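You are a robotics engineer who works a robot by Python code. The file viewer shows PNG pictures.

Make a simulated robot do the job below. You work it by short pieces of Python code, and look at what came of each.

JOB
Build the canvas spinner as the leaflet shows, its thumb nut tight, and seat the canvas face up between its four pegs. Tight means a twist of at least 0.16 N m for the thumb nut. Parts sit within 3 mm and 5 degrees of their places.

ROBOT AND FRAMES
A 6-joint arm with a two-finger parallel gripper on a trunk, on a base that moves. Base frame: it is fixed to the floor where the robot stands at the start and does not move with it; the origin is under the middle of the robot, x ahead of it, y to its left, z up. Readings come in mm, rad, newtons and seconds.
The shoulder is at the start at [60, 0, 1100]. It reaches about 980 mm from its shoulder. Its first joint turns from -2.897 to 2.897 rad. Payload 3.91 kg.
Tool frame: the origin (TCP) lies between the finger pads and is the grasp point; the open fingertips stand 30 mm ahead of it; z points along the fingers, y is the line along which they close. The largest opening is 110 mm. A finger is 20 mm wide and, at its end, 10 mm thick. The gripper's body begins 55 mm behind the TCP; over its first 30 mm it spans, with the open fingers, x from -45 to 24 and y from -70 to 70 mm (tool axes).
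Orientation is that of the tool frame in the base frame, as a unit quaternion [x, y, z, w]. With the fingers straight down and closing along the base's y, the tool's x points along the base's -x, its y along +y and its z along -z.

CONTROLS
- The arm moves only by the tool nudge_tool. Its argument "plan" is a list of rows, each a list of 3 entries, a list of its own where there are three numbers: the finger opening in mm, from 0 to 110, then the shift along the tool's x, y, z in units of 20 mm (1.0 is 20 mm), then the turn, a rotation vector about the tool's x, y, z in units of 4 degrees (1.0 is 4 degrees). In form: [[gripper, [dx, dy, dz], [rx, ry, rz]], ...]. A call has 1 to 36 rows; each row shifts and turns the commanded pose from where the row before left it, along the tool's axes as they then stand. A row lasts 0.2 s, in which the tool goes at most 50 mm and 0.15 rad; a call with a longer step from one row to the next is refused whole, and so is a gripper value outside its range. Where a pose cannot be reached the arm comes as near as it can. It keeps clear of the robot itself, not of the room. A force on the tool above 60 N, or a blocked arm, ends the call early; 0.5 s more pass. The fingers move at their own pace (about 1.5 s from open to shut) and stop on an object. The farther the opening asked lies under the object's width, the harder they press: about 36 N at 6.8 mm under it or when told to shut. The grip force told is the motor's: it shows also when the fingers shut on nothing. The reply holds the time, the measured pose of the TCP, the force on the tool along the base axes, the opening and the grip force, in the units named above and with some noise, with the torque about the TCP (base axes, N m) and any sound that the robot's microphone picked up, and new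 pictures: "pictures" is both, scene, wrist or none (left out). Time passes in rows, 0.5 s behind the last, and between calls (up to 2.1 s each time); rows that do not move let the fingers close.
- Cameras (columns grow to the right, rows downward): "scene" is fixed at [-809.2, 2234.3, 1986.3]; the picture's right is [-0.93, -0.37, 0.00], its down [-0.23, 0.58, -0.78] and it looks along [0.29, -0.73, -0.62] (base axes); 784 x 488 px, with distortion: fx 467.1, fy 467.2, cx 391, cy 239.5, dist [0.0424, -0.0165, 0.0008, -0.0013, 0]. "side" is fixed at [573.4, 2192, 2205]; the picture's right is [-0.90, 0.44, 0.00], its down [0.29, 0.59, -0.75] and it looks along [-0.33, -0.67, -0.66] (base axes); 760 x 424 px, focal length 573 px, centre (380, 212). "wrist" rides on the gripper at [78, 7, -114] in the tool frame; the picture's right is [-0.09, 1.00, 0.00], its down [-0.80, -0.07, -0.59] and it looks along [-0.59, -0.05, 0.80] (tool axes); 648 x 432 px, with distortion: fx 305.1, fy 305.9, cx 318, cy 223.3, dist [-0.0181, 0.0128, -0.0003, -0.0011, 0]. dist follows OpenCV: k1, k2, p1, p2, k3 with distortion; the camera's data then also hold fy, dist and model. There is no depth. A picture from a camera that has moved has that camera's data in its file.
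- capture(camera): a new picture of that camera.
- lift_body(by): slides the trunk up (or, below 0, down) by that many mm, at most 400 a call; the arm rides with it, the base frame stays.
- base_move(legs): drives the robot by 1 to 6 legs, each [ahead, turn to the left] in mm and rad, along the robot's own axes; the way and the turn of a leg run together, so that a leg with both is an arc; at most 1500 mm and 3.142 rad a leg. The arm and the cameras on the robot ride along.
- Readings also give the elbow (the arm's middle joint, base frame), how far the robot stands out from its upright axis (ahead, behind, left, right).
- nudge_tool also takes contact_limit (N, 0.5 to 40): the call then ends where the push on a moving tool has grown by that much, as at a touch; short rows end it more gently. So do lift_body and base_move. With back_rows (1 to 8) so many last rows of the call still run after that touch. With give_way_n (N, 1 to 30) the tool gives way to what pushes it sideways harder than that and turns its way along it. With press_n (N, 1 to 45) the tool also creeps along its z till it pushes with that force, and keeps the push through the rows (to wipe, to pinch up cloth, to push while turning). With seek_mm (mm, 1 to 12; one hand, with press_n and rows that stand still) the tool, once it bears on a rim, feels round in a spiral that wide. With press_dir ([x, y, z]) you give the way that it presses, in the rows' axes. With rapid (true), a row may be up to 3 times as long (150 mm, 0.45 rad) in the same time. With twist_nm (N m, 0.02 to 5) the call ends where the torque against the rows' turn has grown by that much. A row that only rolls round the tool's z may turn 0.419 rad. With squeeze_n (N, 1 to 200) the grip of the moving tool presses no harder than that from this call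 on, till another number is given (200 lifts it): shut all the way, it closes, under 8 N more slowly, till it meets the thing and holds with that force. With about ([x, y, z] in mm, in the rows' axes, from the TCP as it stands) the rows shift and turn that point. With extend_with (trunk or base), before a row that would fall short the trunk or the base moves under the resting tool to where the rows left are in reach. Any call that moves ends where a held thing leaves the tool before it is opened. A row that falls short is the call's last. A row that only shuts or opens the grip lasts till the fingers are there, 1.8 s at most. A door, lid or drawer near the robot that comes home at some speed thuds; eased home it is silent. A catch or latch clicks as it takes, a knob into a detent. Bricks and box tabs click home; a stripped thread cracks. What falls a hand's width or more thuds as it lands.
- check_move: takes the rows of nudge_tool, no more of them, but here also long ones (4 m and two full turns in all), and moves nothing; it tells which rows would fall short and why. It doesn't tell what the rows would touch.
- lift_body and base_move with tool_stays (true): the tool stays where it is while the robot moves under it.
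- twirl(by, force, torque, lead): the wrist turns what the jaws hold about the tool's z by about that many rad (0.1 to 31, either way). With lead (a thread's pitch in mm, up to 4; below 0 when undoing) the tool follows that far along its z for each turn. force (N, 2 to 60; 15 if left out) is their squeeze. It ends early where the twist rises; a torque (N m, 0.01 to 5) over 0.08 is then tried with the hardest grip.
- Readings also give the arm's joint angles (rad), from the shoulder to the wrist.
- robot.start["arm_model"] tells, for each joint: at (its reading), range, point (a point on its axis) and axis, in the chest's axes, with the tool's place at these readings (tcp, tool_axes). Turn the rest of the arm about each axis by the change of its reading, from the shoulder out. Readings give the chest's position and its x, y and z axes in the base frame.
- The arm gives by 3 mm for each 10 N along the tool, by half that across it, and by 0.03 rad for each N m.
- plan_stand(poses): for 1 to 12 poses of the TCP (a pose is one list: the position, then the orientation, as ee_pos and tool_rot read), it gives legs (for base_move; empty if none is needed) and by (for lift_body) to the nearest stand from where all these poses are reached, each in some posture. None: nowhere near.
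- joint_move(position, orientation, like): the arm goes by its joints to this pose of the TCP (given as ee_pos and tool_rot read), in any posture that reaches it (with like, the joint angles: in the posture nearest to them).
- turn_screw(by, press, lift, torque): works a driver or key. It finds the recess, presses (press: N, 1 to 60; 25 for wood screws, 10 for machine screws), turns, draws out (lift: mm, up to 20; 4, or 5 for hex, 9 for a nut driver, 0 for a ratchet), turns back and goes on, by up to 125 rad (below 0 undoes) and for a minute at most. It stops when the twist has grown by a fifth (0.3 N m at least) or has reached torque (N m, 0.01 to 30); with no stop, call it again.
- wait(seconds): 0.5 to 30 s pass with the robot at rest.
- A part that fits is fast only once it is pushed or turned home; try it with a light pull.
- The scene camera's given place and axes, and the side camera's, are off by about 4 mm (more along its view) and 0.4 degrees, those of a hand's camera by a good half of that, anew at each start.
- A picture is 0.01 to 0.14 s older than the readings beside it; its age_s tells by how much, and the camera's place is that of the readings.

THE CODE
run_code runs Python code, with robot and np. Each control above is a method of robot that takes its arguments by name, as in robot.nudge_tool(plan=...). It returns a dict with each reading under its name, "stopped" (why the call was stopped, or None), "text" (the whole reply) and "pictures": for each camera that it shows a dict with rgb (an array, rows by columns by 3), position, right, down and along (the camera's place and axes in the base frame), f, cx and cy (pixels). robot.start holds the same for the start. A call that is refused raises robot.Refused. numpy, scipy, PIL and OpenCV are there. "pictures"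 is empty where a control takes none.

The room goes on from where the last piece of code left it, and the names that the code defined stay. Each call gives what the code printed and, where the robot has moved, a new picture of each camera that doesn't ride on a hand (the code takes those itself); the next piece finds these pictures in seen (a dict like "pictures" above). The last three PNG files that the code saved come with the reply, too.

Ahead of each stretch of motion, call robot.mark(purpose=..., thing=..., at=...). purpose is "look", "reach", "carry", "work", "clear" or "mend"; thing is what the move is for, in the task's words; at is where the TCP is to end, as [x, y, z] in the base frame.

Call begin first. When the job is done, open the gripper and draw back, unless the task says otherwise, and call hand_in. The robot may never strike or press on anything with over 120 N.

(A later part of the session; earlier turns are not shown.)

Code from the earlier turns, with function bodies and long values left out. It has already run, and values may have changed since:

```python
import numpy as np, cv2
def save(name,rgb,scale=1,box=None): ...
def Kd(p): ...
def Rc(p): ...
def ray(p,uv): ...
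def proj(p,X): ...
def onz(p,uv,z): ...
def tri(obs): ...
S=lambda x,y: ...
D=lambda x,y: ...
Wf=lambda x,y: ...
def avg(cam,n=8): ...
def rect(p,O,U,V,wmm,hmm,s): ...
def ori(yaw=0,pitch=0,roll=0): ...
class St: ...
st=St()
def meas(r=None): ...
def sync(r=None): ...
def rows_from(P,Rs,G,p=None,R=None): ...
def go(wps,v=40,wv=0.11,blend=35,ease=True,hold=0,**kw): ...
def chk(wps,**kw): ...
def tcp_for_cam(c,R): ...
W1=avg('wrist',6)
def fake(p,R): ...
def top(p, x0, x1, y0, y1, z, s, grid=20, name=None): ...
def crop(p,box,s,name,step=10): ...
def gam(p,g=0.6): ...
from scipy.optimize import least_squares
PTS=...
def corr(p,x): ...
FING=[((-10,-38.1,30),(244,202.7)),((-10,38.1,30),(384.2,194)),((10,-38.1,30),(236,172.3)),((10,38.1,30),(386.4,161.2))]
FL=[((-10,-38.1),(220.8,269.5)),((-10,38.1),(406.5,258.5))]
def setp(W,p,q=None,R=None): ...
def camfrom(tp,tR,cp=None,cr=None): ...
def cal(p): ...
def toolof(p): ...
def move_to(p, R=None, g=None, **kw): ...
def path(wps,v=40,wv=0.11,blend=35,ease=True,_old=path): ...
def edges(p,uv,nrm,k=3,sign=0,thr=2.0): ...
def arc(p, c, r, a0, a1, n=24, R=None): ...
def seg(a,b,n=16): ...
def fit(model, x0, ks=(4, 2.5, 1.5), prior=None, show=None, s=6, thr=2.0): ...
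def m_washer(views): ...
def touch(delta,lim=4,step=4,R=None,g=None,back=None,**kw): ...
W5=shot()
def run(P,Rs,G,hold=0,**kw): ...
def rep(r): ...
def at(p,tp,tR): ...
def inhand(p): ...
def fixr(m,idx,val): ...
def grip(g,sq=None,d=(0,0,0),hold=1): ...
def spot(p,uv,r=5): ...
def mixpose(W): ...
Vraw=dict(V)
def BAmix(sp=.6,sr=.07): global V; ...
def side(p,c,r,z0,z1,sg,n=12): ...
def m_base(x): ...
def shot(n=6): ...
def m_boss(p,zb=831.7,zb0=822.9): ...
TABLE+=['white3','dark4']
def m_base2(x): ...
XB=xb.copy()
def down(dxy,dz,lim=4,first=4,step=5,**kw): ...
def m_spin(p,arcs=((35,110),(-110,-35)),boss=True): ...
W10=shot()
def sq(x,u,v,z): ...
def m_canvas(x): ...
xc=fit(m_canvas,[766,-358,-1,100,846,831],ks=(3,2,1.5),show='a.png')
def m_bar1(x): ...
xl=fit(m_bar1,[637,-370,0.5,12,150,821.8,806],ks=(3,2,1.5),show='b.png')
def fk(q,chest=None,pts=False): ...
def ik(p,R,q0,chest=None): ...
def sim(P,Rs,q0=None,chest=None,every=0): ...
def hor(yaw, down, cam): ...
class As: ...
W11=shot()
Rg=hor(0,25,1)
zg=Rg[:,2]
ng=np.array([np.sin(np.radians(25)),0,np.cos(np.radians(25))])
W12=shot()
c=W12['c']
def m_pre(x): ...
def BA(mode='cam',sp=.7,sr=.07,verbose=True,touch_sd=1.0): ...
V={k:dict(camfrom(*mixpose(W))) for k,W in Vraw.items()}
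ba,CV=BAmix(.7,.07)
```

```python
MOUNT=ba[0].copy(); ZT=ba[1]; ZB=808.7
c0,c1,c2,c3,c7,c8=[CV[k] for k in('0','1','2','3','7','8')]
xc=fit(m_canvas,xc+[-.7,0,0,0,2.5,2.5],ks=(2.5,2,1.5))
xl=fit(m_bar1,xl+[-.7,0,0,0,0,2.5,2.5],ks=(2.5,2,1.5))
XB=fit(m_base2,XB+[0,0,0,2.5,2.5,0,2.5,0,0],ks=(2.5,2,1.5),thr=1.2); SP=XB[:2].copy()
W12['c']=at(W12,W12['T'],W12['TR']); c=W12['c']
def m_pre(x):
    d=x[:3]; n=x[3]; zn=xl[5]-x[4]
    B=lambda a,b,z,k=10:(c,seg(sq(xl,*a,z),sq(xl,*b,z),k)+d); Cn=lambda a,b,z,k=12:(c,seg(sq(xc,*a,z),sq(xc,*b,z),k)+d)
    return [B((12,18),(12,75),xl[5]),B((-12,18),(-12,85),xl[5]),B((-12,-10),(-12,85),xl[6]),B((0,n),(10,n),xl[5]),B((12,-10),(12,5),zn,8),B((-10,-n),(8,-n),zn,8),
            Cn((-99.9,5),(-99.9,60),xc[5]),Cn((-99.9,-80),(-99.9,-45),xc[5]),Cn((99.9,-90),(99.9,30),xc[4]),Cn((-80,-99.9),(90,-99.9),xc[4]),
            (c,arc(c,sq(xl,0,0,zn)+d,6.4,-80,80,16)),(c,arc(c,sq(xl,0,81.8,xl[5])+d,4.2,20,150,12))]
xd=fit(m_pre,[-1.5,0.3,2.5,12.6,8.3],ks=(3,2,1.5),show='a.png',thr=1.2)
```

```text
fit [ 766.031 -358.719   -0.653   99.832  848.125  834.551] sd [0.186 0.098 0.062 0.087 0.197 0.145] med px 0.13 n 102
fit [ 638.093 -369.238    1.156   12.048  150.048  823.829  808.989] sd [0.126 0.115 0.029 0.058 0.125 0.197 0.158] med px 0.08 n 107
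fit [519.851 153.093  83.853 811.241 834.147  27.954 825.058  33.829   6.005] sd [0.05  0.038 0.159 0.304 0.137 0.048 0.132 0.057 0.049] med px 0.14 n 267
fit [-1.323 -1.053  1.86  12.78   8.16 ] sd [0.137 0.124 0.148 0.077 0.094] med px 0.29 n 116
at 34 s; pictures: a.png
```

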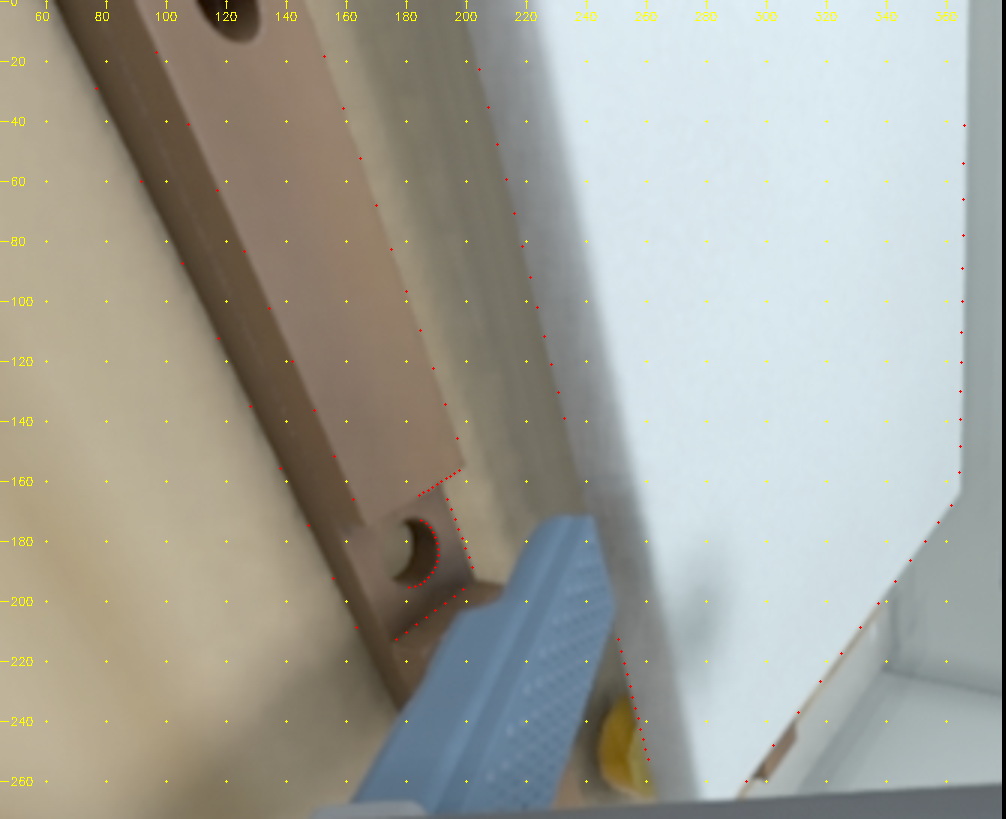

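```python
E=np.array([664.8,-370.2,836.4]); TG=E+(35-2.8)*ng-4*zg; print(TG, st.off)
tg=TG-st.off
r=go([(tg-31*zg,Rg),(tg,Rg)],v=7,blend=4,contact_limit=4)
W13=shot(); save('w.png',np.ascontiguousarray(np.rot90(gam(W13)['rgb'][:300,60:480],1)),3)
```

```text
[ 674.783 -370.2    867.274] [ 0.779 -2.358  2.059]
t 36.2 stop None 
 pos [ 674.3 -366.8  866.6] cmd [ 674.004 -367.842  865.215] err [0.3 1.  1.4] rot err [-0.09 -0.04  0.14] F [-0.1, 0.3, 0.0] T [-0.02, 0.01, -0.02] w 70.2 gf 0.0 q [0.709, 1.047, 0.0, 1.632, 2.196, 0.815, -1.162]
tool [ 674.784 -367.85   866.884] off [ 0.779 -0.008  1.669] rot off [-0.093  0.036  0.118]
at 36 s; pictures: scene, side, w.png
```

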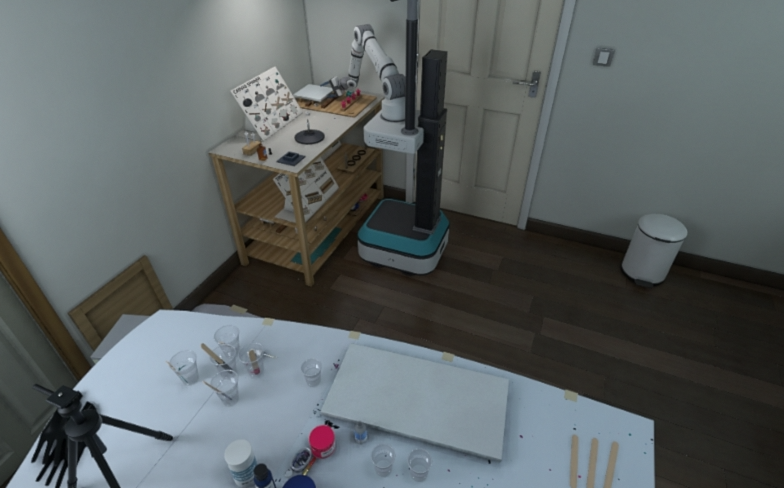

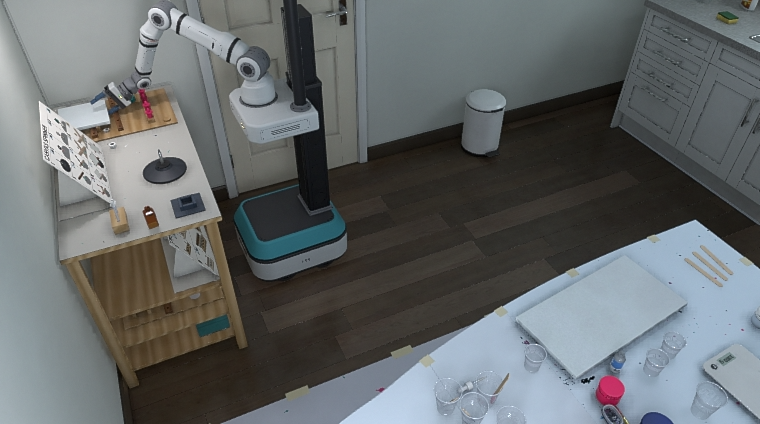

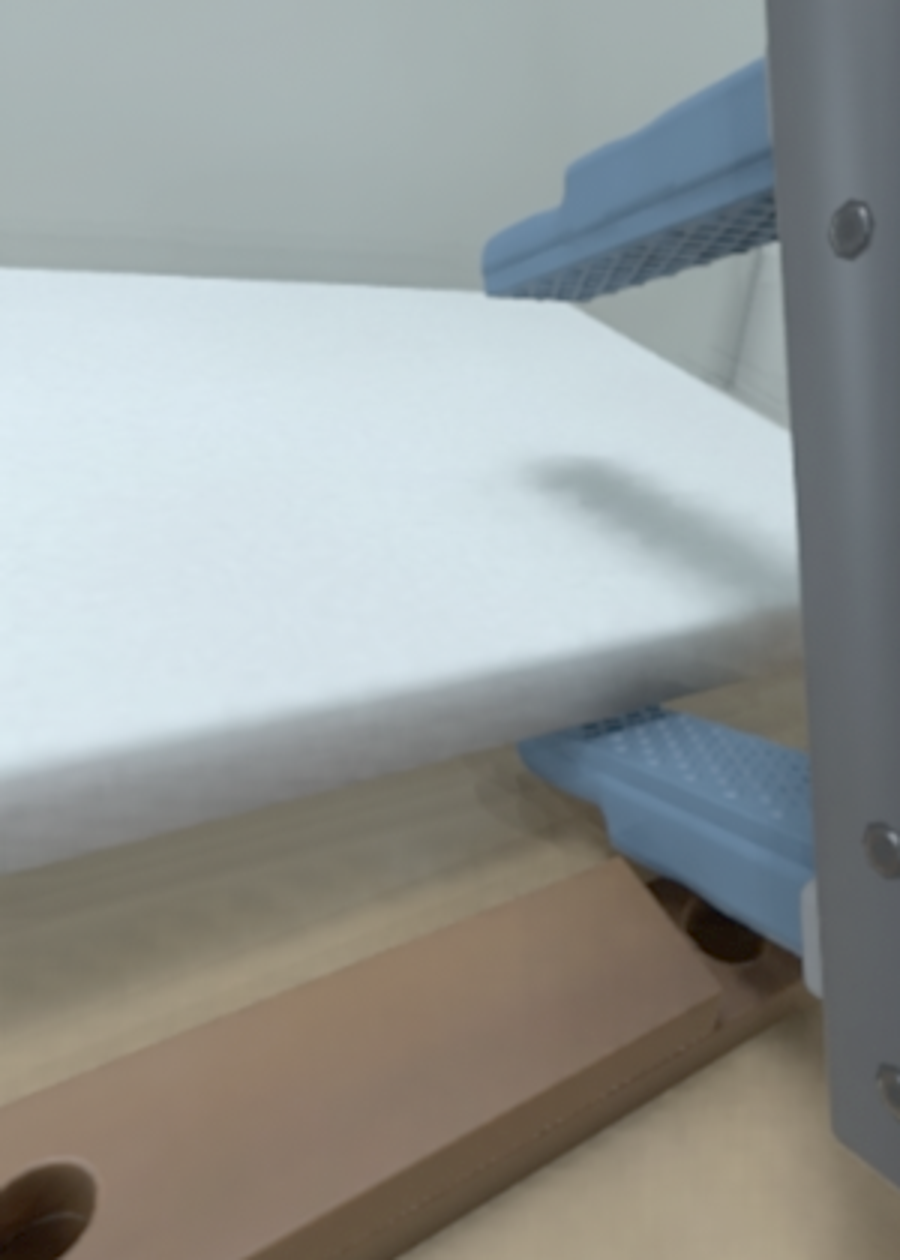

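```python
p0=st.p.copy()
P=[p0,p0,p0+[-1,0,2],p0+[-2,0,5],p0+[-3,0,9],p0+[-4,0,14],p0+[-4.5,0,19],p0+[-5,0,23],p0+[-5,0,24]]
Rs=[hor(0,b,1) for b in(25,25,24.5,24,23,21.5,20,19,18.5)]
r=run(P,Rs,[0]*len(P),hold=2,squeeze_n=30)
W14=shot(); save('w.png',np.ascontiguousarray(np.rot90(gam(W14)['rgb'][:300,60:480],1)),3)
```

```text
t 40.4 stop None 
 pos [ 669.2 -365.6  890.9] cmd [ 669.004 -367.842  889.215] err [0.2 2.2 1.7] rot err [-0.21 -0.08  0.15] F [0.1, 0.2, 0.4] T [-0.14, -0.17, 0.05] w 13.5 gf 28.0 q [0.724, 1.03, 0.0, 1.674, 2.251, 0.942, -1.218]
   {'mean force': [0.77, -0.09, -0.21]}
tool [ 669.659 -366.566  891.026] off [0.655 1.276 1.811] rot off [-0.193 -0.121  0.159]
at 40 s; pictures: scene, side, w.png
```

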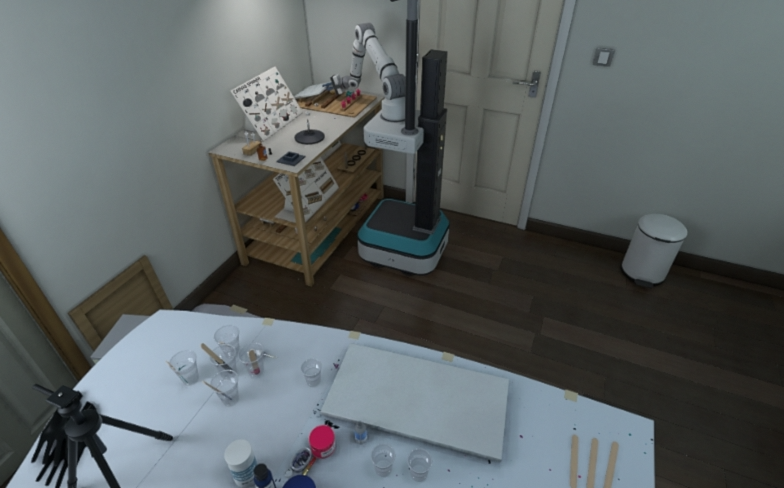

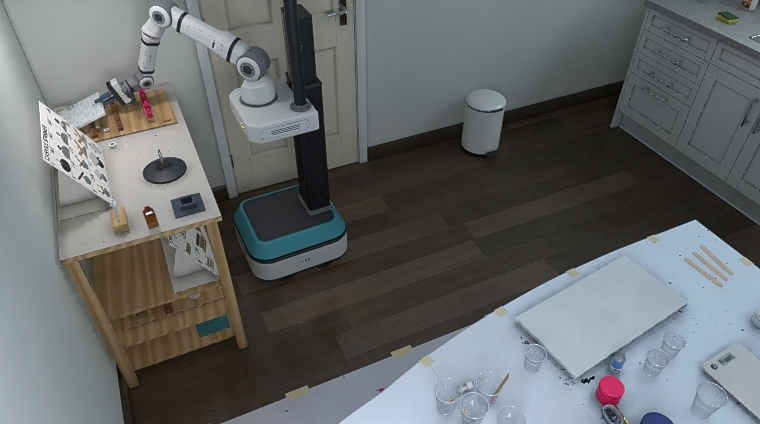

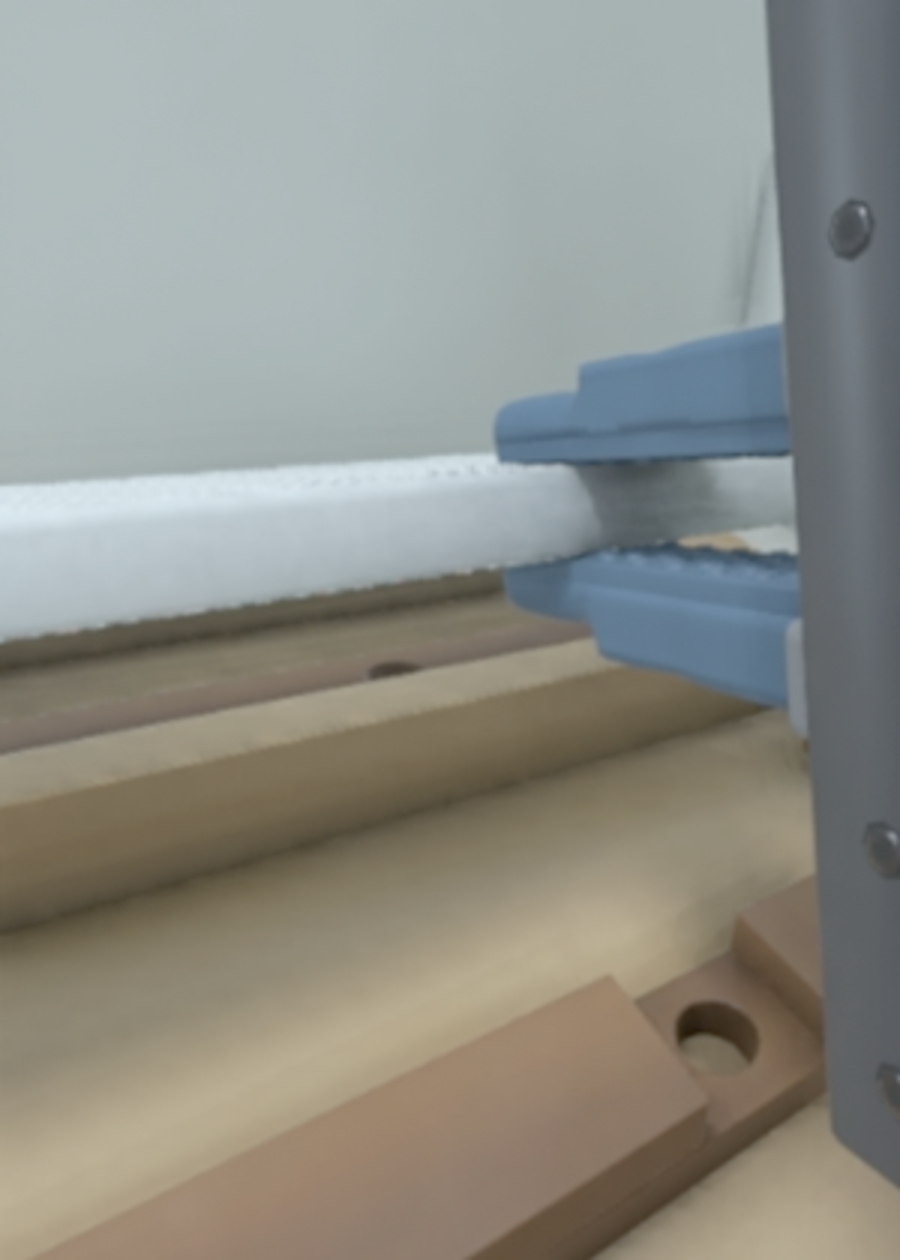

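```python
robot.mark(purpose='carry',thing='canvas aside to the front edge of the shelf',at=[335,-105,806])
wps=[(st.p+[-4,0,45],hor(0,13,1)),([590,-340,975],hor(4,0,1))]
P,Rs,G=path(wps,v=25,wv=.06); sim(P,Rs)
r=go(wps,v=25,wv=.06,hold=0)
W15=shot(); save('w.png',np.ascontiguousarray(np.rot90(gam(W15)['rgb'][:300,0:480],1)),3)
save('a.png',avg('side',4)['rgb'],7,(50,40,230,160)); save('b.png',avg('scene',4)['rgb'],9,(270,50,400,150))
```

```text
rows 8 end q [ 0.826  0.904  1.942  2.224  1.388 -1.337] margin [2.036 1.029 0.624 0.591 0.62  1.665] max step [0.021 0.03  0.054 0.014 0.086 0.029] min|q6| 0.94 err 0.0
t 42.3 stop None 
 pos [ 591.8 -339.3  976.2] cmd [ 590. -340.  975.] err [1.8 0.7 1.2] rot err [-0.13  0.45 -0.1 ] F [-0.7, -0.2, -1.8] T [0.0, 0.19, 0.02] w 13.4 gf 27.5 q [0.826, 0.892, 0.0, 1.951, 2.225, 1.381, -1.337]
tool [ 591.727 -339.525  977.163] off [1.727 0.475 2.163] rot off [-0.002  0.407 -0.107]
at 42 s; pictures: scene, side, w.png, a.png, b.png
```

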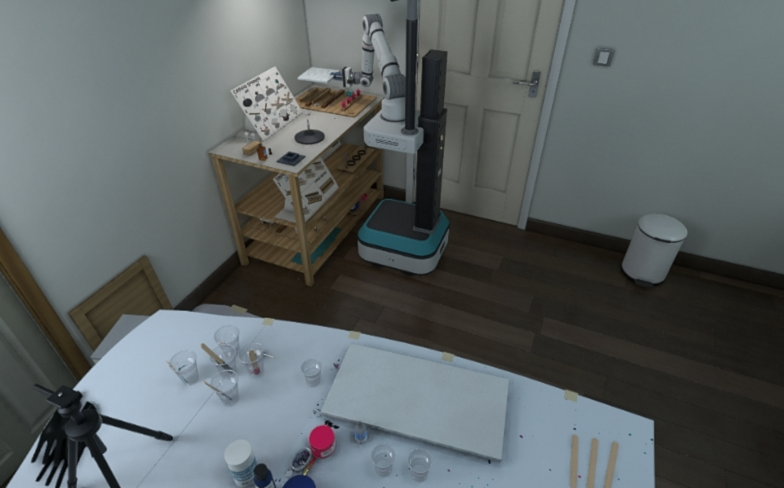

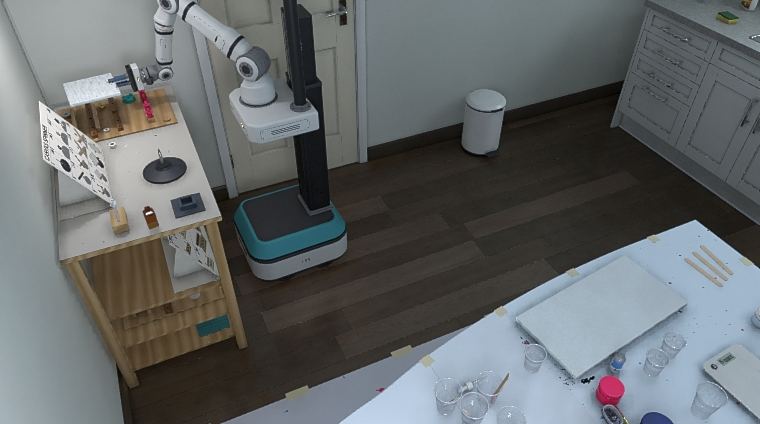

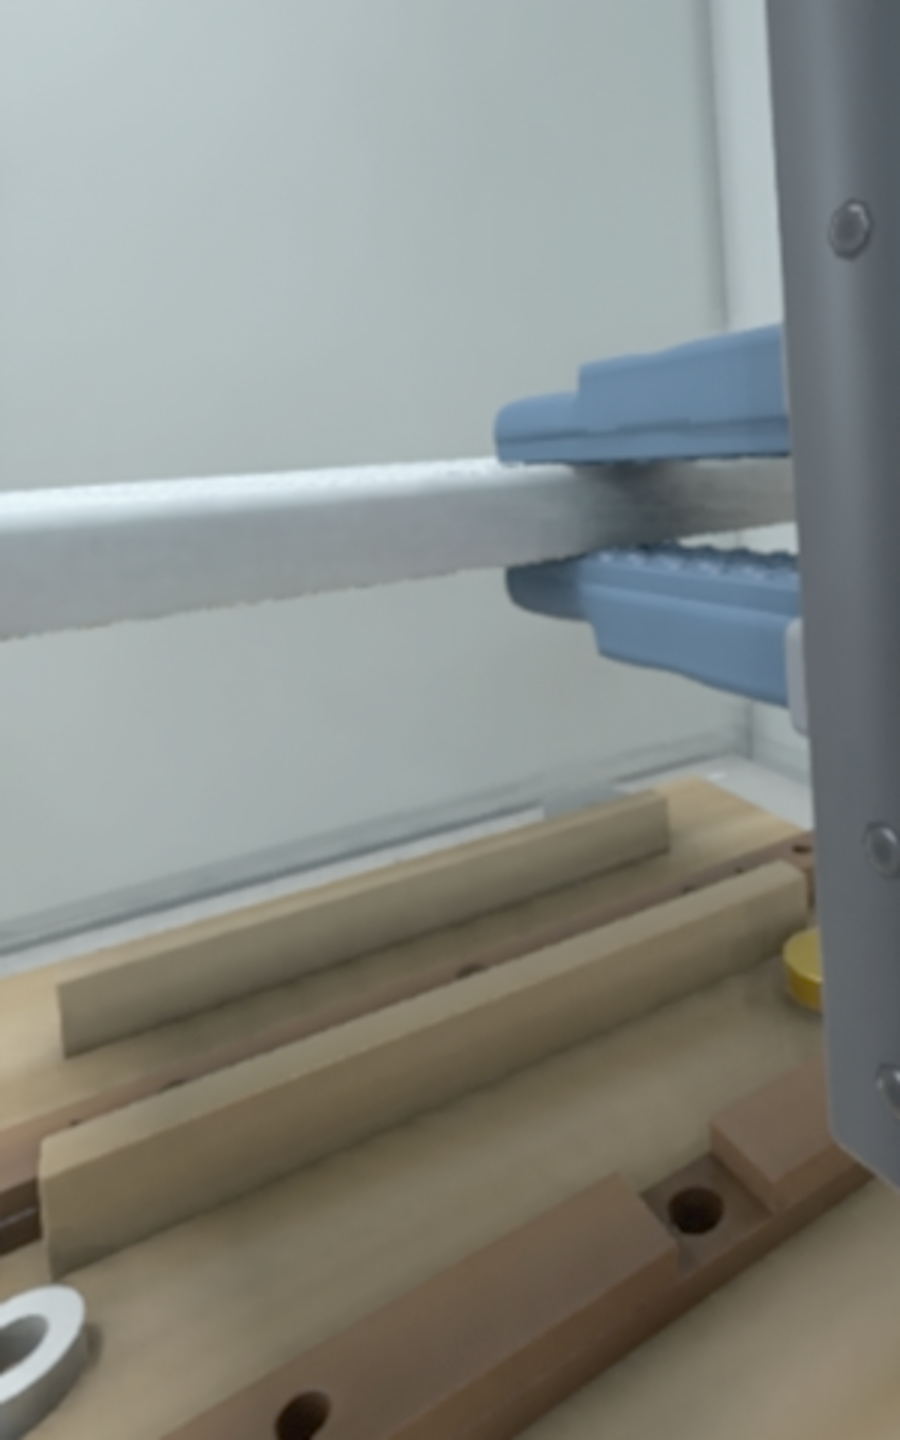

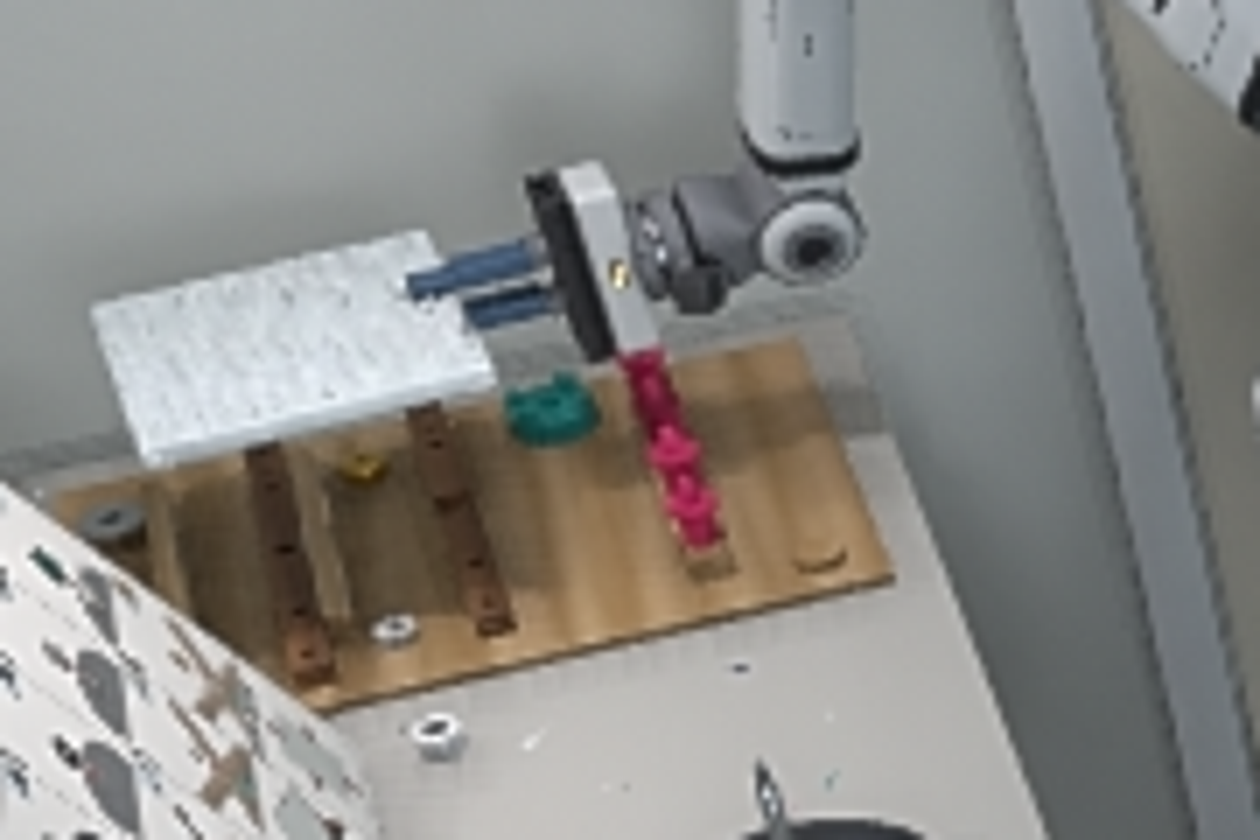

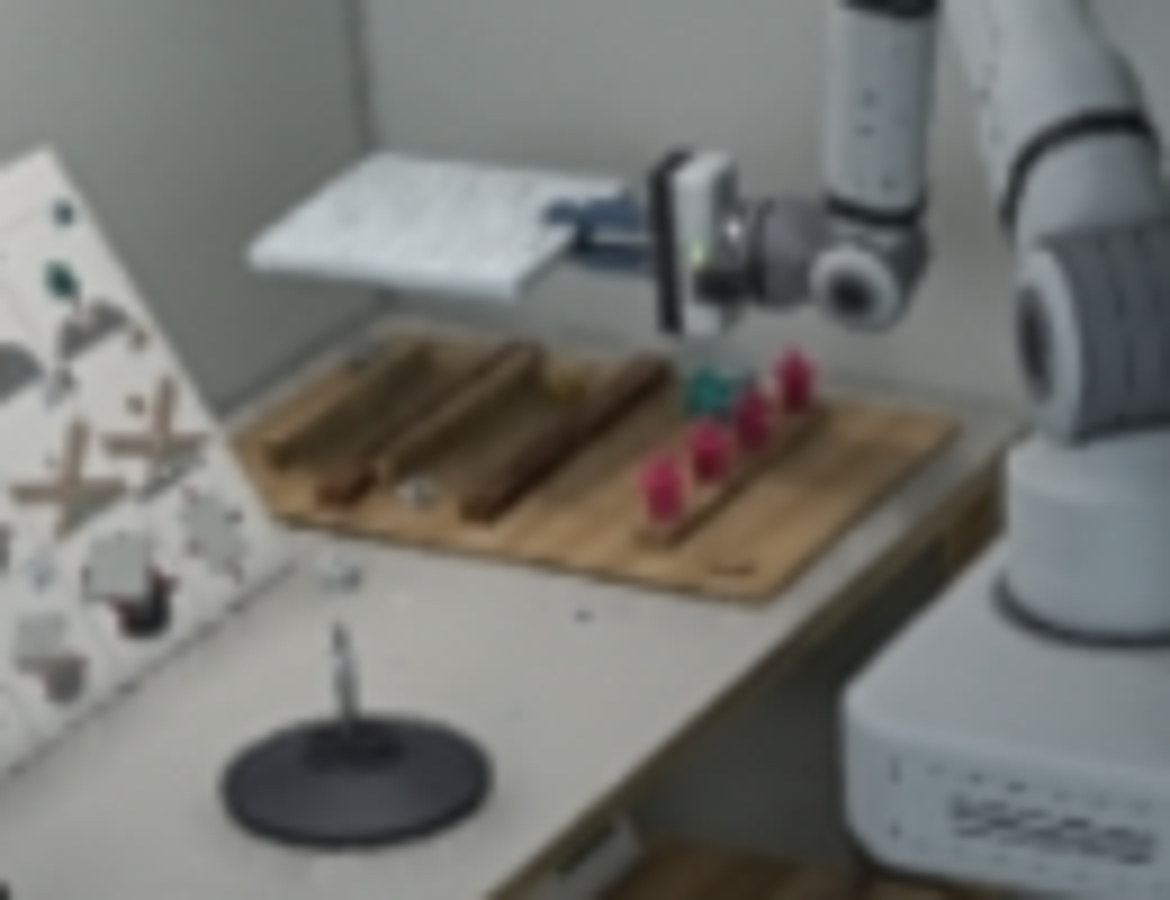

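```python
SD2=avg('side',8); SC2=avg('scene',8)
crop(gam(SD2,.8),(55,70,215,190),8,'a.png'); crop(gam(SC2,.8),(275,70,435,165),8,'b.png'); crop(gam(SD2,.8),(215,60,335,160),8,'c.png')
```

```text
at 42 s; pictures: a.png, b.png, c.png
```

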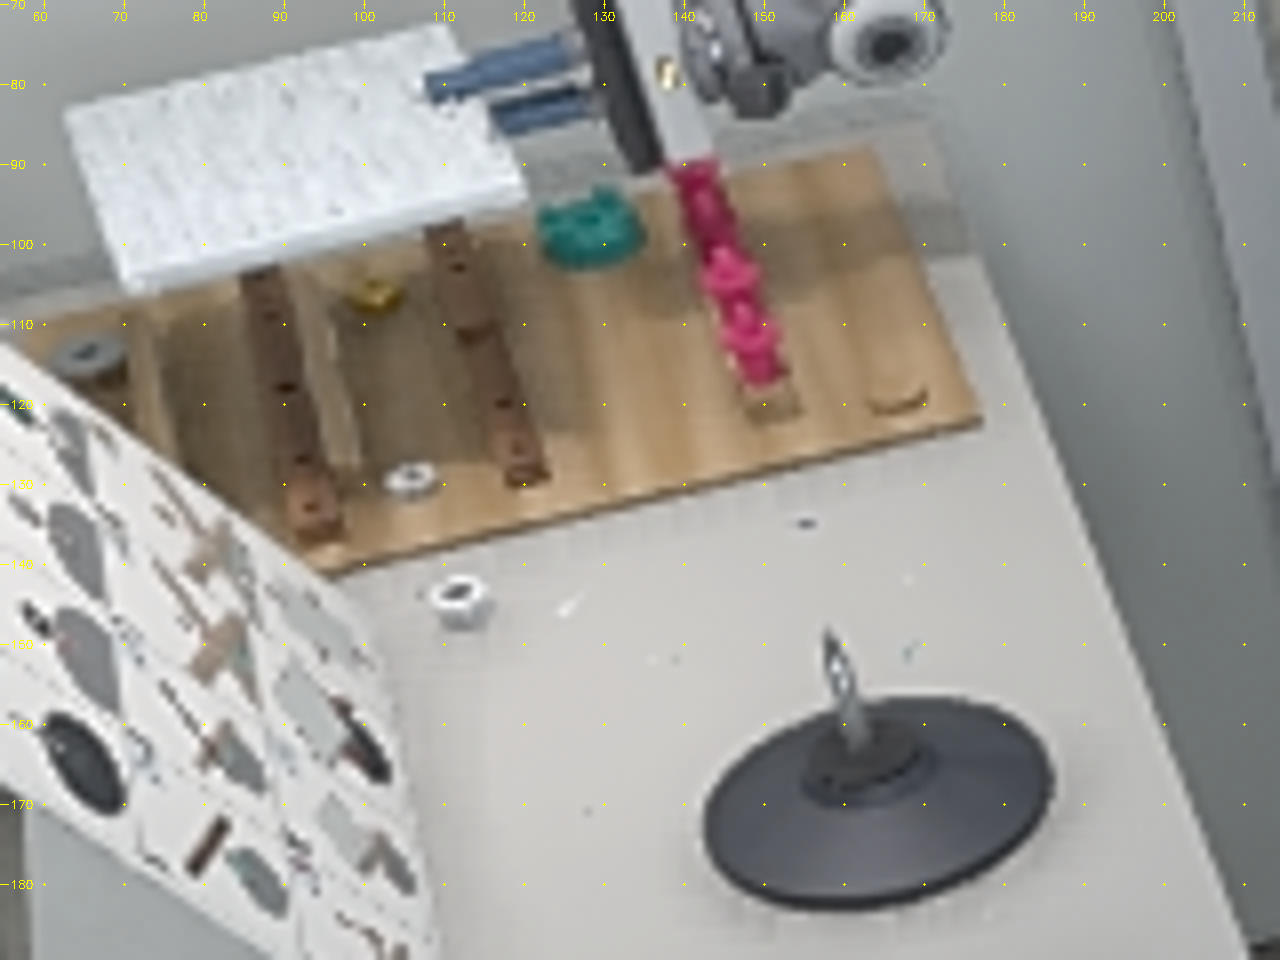

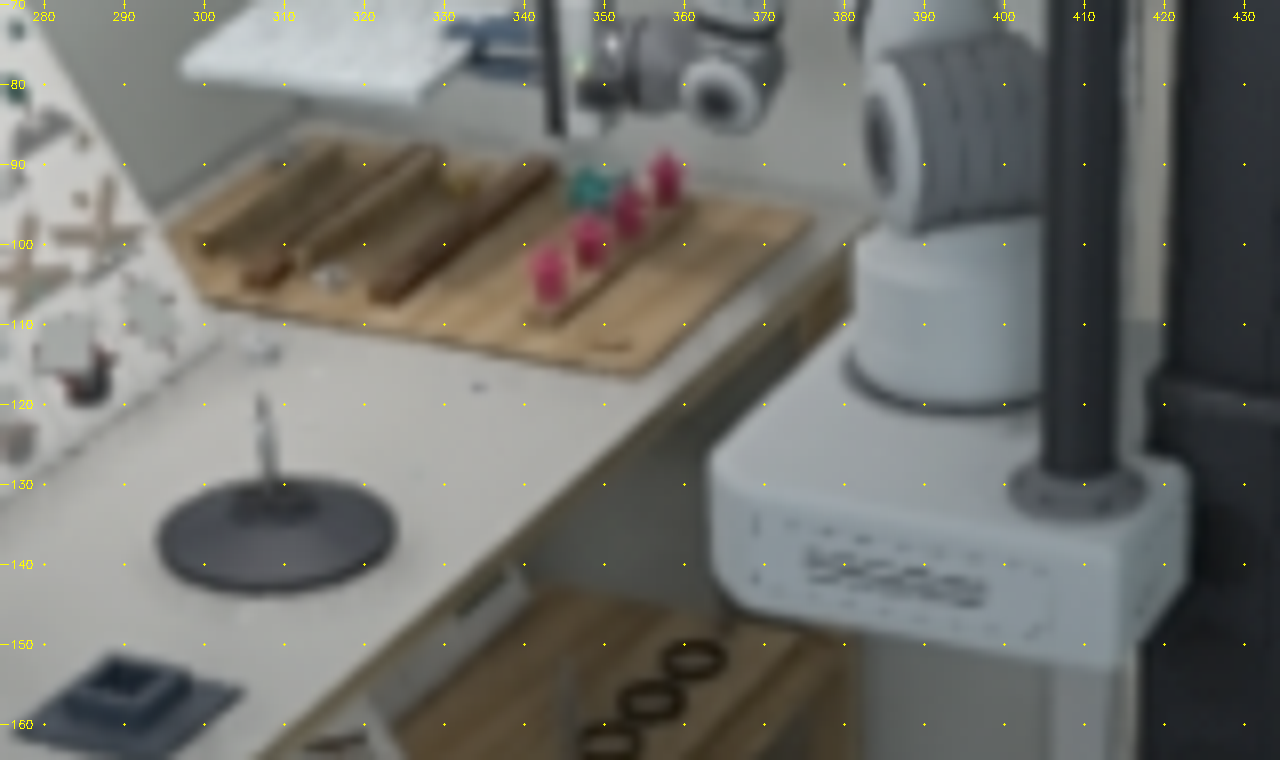

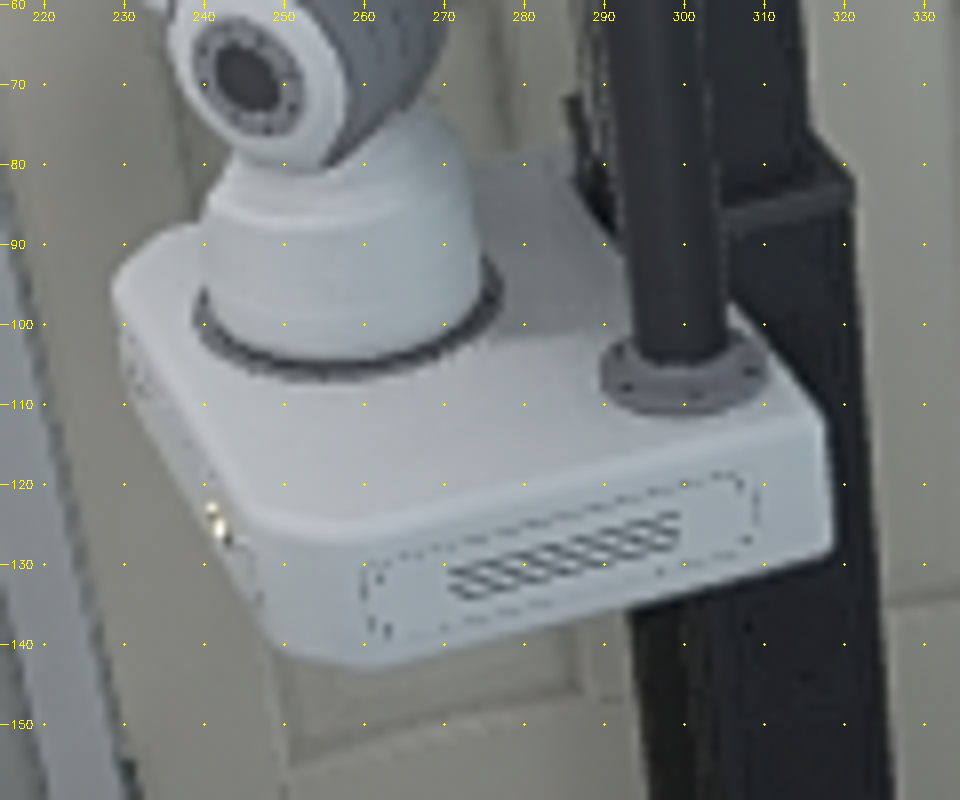

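```python
X=ba[3]; blue=onz(c7,(89.94,116.28),ZT)
KP_side=[(X['boardc'],(177.3,121.7)),(blue,(155.3,135)),(X['teal'],(168.2,151)),(X['spacer'],(106,129)),(X['bar2'],(93.6,132.7)),(X['bar1a'],(119.6,125.7)),([*SP,908],(158.1,148.6)),(X['hubhole'],(128.3,97)),(X['white2'],(125.5,145.5)),(X['dark4'],(128,171))]
KP_scene=[(X['boardc'],(355,115.7)),(blue,(334.3,117.8)),(X['spacer'],(315.8,103.8)),([*SP,908],(307.3,118.8)),(X['hubhole'],(348.5,92.3)),([*SP,811],(309.3,135.3))]
def fixcam(p,KP):
    f=lambda x:np.r_[((proj(corr(p,x),[k[0] for k in KP])-np.array([k[1] for k in KP]))/.4).ravel(),x[:3]/5,x[3:]/.007]
    s=least_squares(f,np.zeros(6),x_scale=[5,5,5,.007,.007,.007]); print(s.x[:3],np.degrees(s.x[3:]),np.round(s.fun[:-6]*.4,1)); return s.x
FS=fixcam(SD2,KP_side); FC=fixcam(SC2,KP_scene)
sdc,scc=corr(SD2,FS),corr(SC2,FC)
print('bearing',onz(sdc,(65.6,113.6),821),onz(sdc,(65.6,113.6),828),'nut',onz(sdc,(101.3,105.8),819))
print('platform rear top',tri([(sdc,(317,111.5)),(scc,(414.5,137))]),'rear bottom',tri([(sdc,(318,128.5)),(scc,(414.5,153))]))
print('front edge',onz(sdc,(230,98),940),onz(sdc,(245,123),940),onz(sdc,(260,126),940))
print('table edge',onz(sdc,(177,101),ZT),onz(sdc,(190,135),ZT),onz(sdc,(199.5,160),ZT),onz(sdc,(210.5,188),ZT))
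print('table edge',[onz(CV['5'],u,ZT) for u in((200,24),(330,16.5),(500,8))])
crop(gam(W5),(130,0,648,60),3,'a.png',step=20)
```

```text
[0.322 1.048 0.835] [-0.019 -0.269  0.087] [ 0.1 -0.6  0.   0.1 -0.2  0.3  0.   0.1  0.3 -0.1 -0.1 -0.3 -0.1  0.2 -0.1  0.3 -0.1 -0.   0.2 -0.1]
[-4.317 -0.002 -1.495] [-0.01   0.176 -0.495] [-0.6 -0.3 -0.1  0.   0.1 -0.1 -0.4  0.1  1.2  0.2 -0.2  0. ]
bearing [ 839.603 -451.119  821.   ] [ 838.254 -437.737  828.   ] nut [ 686.978 -455.749  819.   ]
platform rear top (array([-124.733,  214.943,  939.203]), [array([-0. , -0.4]), array([-0.1,  0.3])]) rear bottom (array([-125.344,  208.99 ,  849.877]), [array([0., 0.]), array([ 0., -0.])])
front edge [172.404 -49.144 940.   ] [171.62  172.804 940.   ] [123.878 221.043 940.   ]
table edge [ 361.266 -381.978  799.257] [370.581 -63.797 799.257] [376.755 139.547 799.257] [381.652 342.79  799.257]
table edge [array([ 364.761, -266.658,  799.257]), array([ 366.513, -211.706,  799.257]), array([ 369.136, -141.453,  799.257])]
at 42 s; pictures: a.png
```

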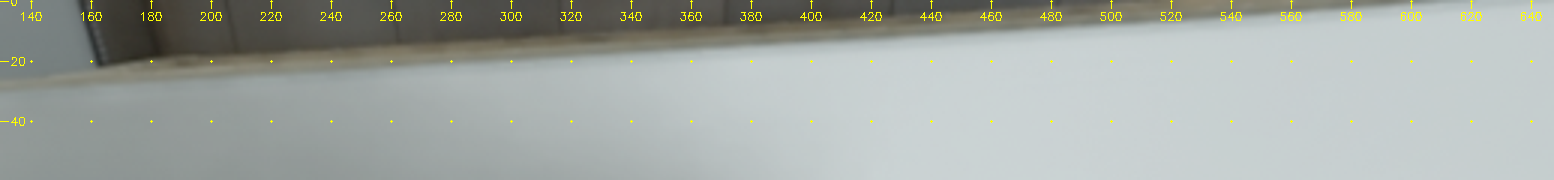

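```python
tgt=np.array([334.5,-112,806.3])
wps=[([430,-200,960],hor(27,0,1)),(tgt+[0,0,85],hor(45,0,1)),(tgt+[0,0,14],None)]
P,Rs,G=path(wps,v=32,wv=.08); sim(P,Rs); chk(wps,v=32,wv=.08)
r=go(wps,v=32,wv=.08)
W16=shot(); save('w.png',np.ascontiguousarray(np.rot90(gam(W16)['rgb'][:300,0:480],1)),3)
save('a.png',avg('side',4)['rgb'],7,(100,70,280,200))
```

```text
rows 16 end q [ 1.101  1.285  2.248  1.278  1.452 -1.945] margin [1.762 0.774 0.187 0.637 0.431 1.057] max step [0.026 0.083 0.06  0.089 0.04  0.057] min|q6| 1.38 err 0.0
16 would fall short: row 14 (row 14: the arm would meet the robot's body; short by 22.0 mm and 0.0 rad; another posture of the arm reaches the last pose; with extend_with the robot looks for a place from which the rows are in reach)
t 45.4 stop None 
 pos [ 336.9 -112.8  881.4] cmd [ 334.5 -112.   820.3] err [ 2.4 -0.8 61.1] rot err [-0.42 -0.18 -0.08] F [-0.1, 0.2, -2.2] T [-0.15, 0.12, 0.02] w 13.4 gf 28.6 q [1.101, 1.11, 0.0, 2.367, 1.276, 1.466, -1.897]
   {'out of reach, approached as far as the arm can': "row 14 (row 14: the arm would meet the robot's body; short by 23.0 mm and 0.0 rad)"}
tool [ 336.918 -113.604  882.435] off [ 2.418 -1.604 62.135] rot off [-0.406 -0.156 -0.106]
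at 45 s; pictures: scene, side, w.png, a.png
```

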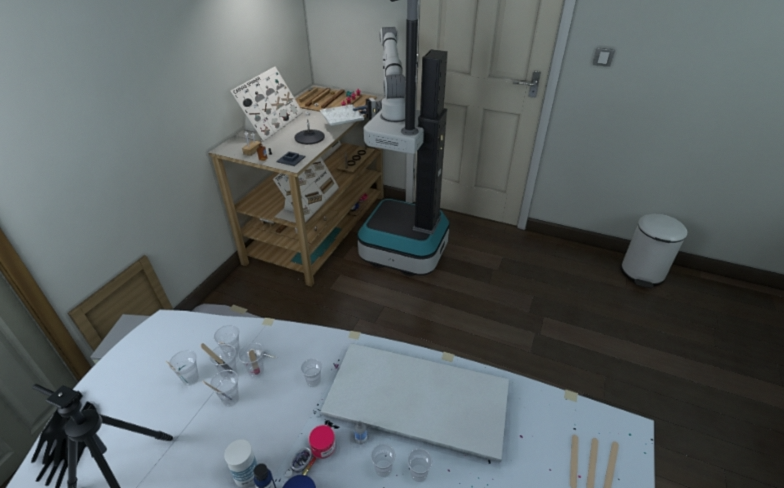

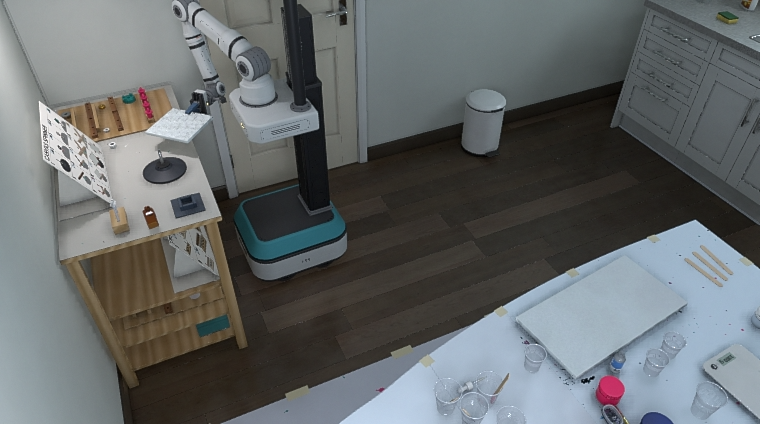

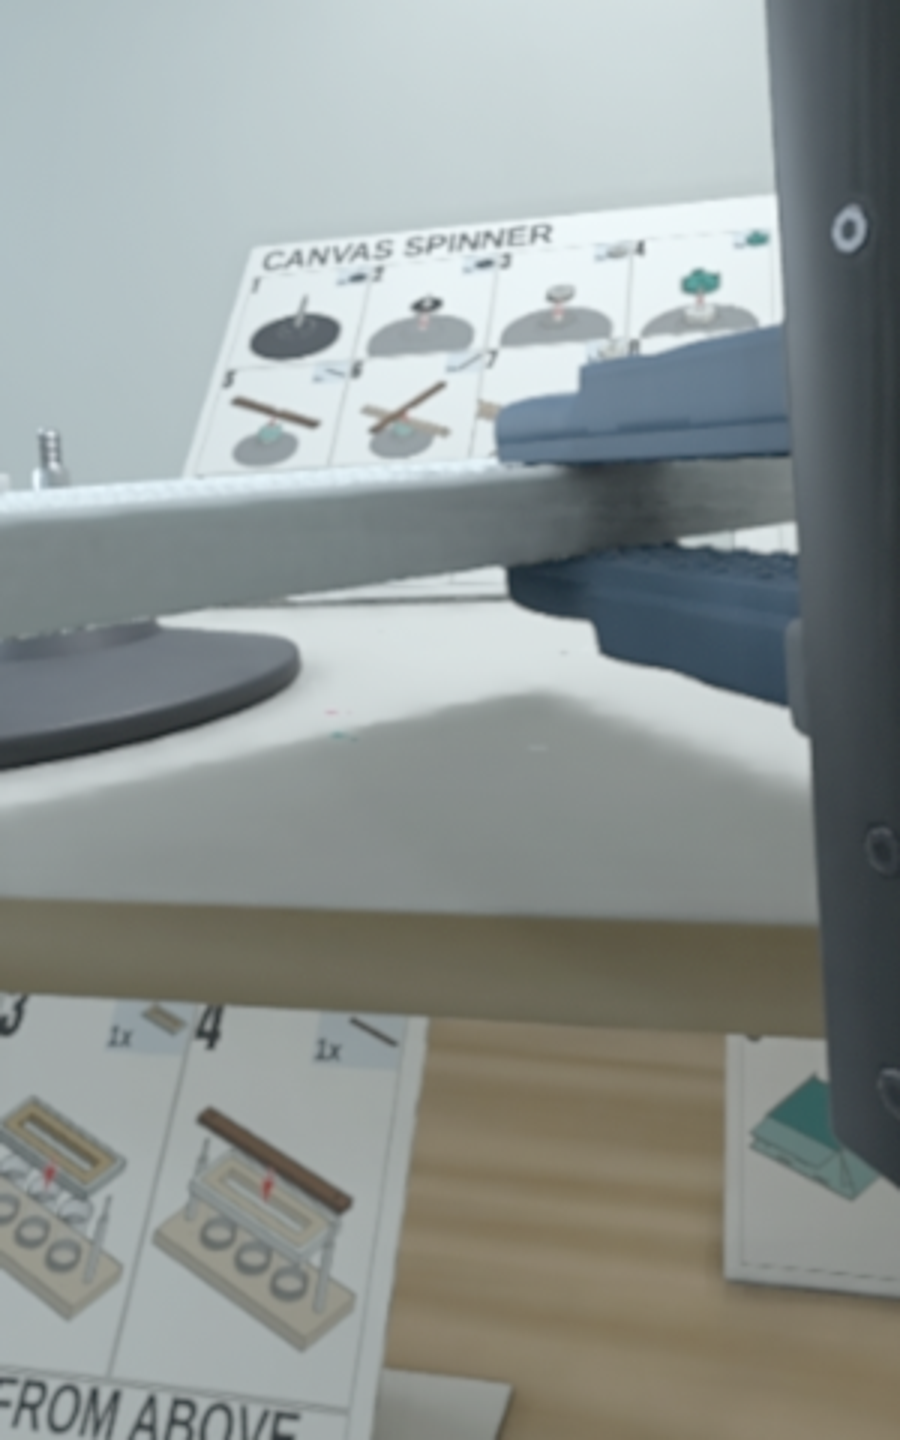

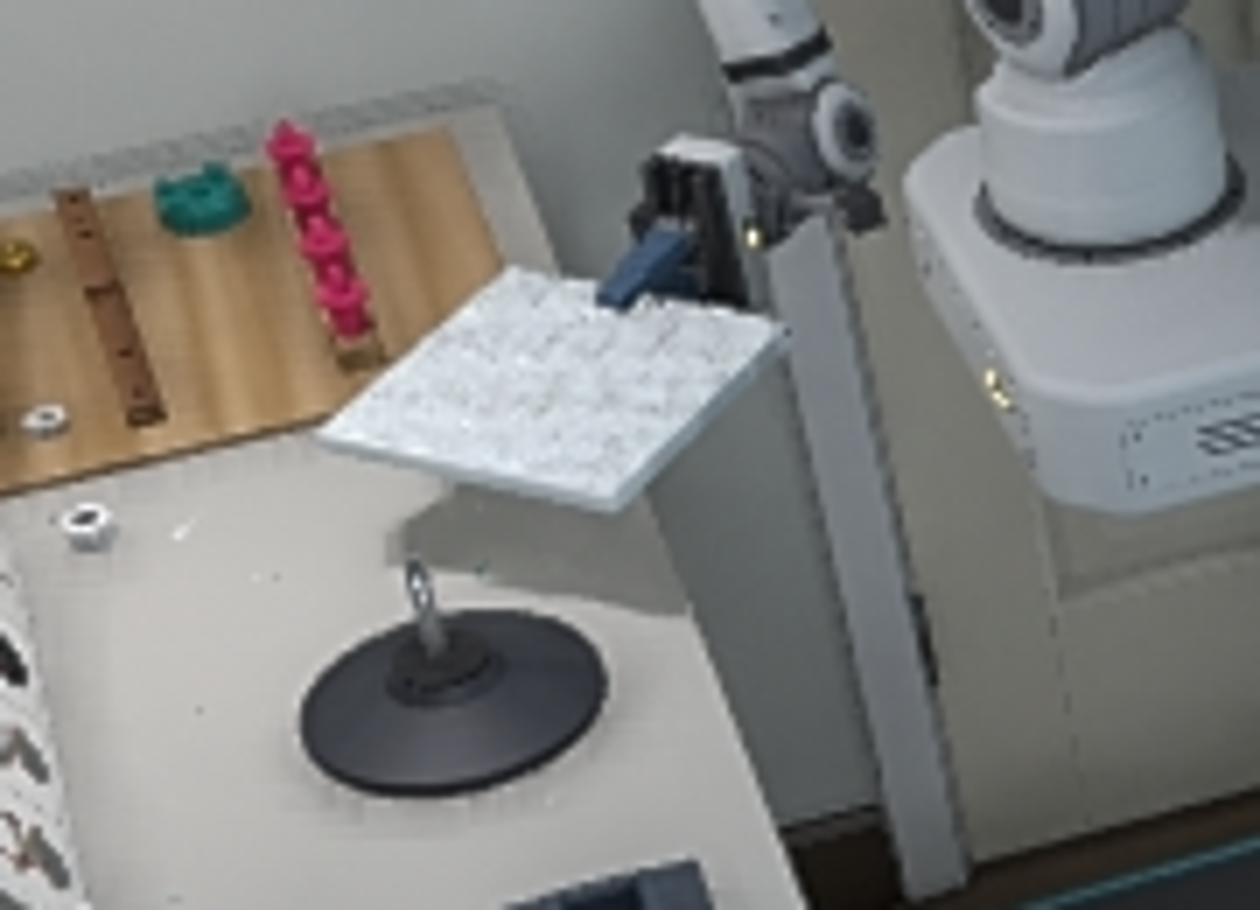

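```python
st.p=np.array([334.5,-112,880.3]); st.eoff=np.array([2.,-.5,1.]); st.off=W16['T']-st.p
c=W16['c']
m=lambda x:[(c,seg([x[0]+x[1]*(-120),-120,ZT],[x[0]+x[1]*20,20,ZT],20)),(c,seg([x[2]+x[1]*(-120),-120,ZT-x[3]],[x[2]+x[1]*20,20,ZT-x[3]],20))]
xe=fit(lambda x:m([x[0],x[1],x[0],x[2]]),[372.4,.029,22],ks=(6,3,2),show='a.png')
T,TR=W16['T'],W16['TR']; print('tip corner',T+TR@[-10,-17,30],'edge there',xe[0]-99*xe[1])
Ht=at(W16,np.zeros(3),np.eye(3)); crop(gam(W16),(230,0,370,280),4,'b.png')
print('canvas near bottom edge in tool frame',[ (lambda o,v:o+v*(-7-o[1])/v[1])(*ray(Ht,u)) for u in((268,20),(286,150),(303,255))])
print(robot.check_move(plan=[[60,[0,0,-2.0],[0,0,0]]])['text'])
```

```text
fit [375.084   0.028  22.367] sd [0.116 0.001 0.082] med px 0.15 n 39
tip corner [365.274 -99.635 865.412] edge there 372.2850056034568
canvas near bottom edge in tool frame [array([73.267, -7.   ,  4.231]), array([30.579, -7.   ,  0.194]), array([-28.447,  -7.   ,   3.807])]
every row is in reach
at 45 s; pictures: scene, side, a.png, b.png
```

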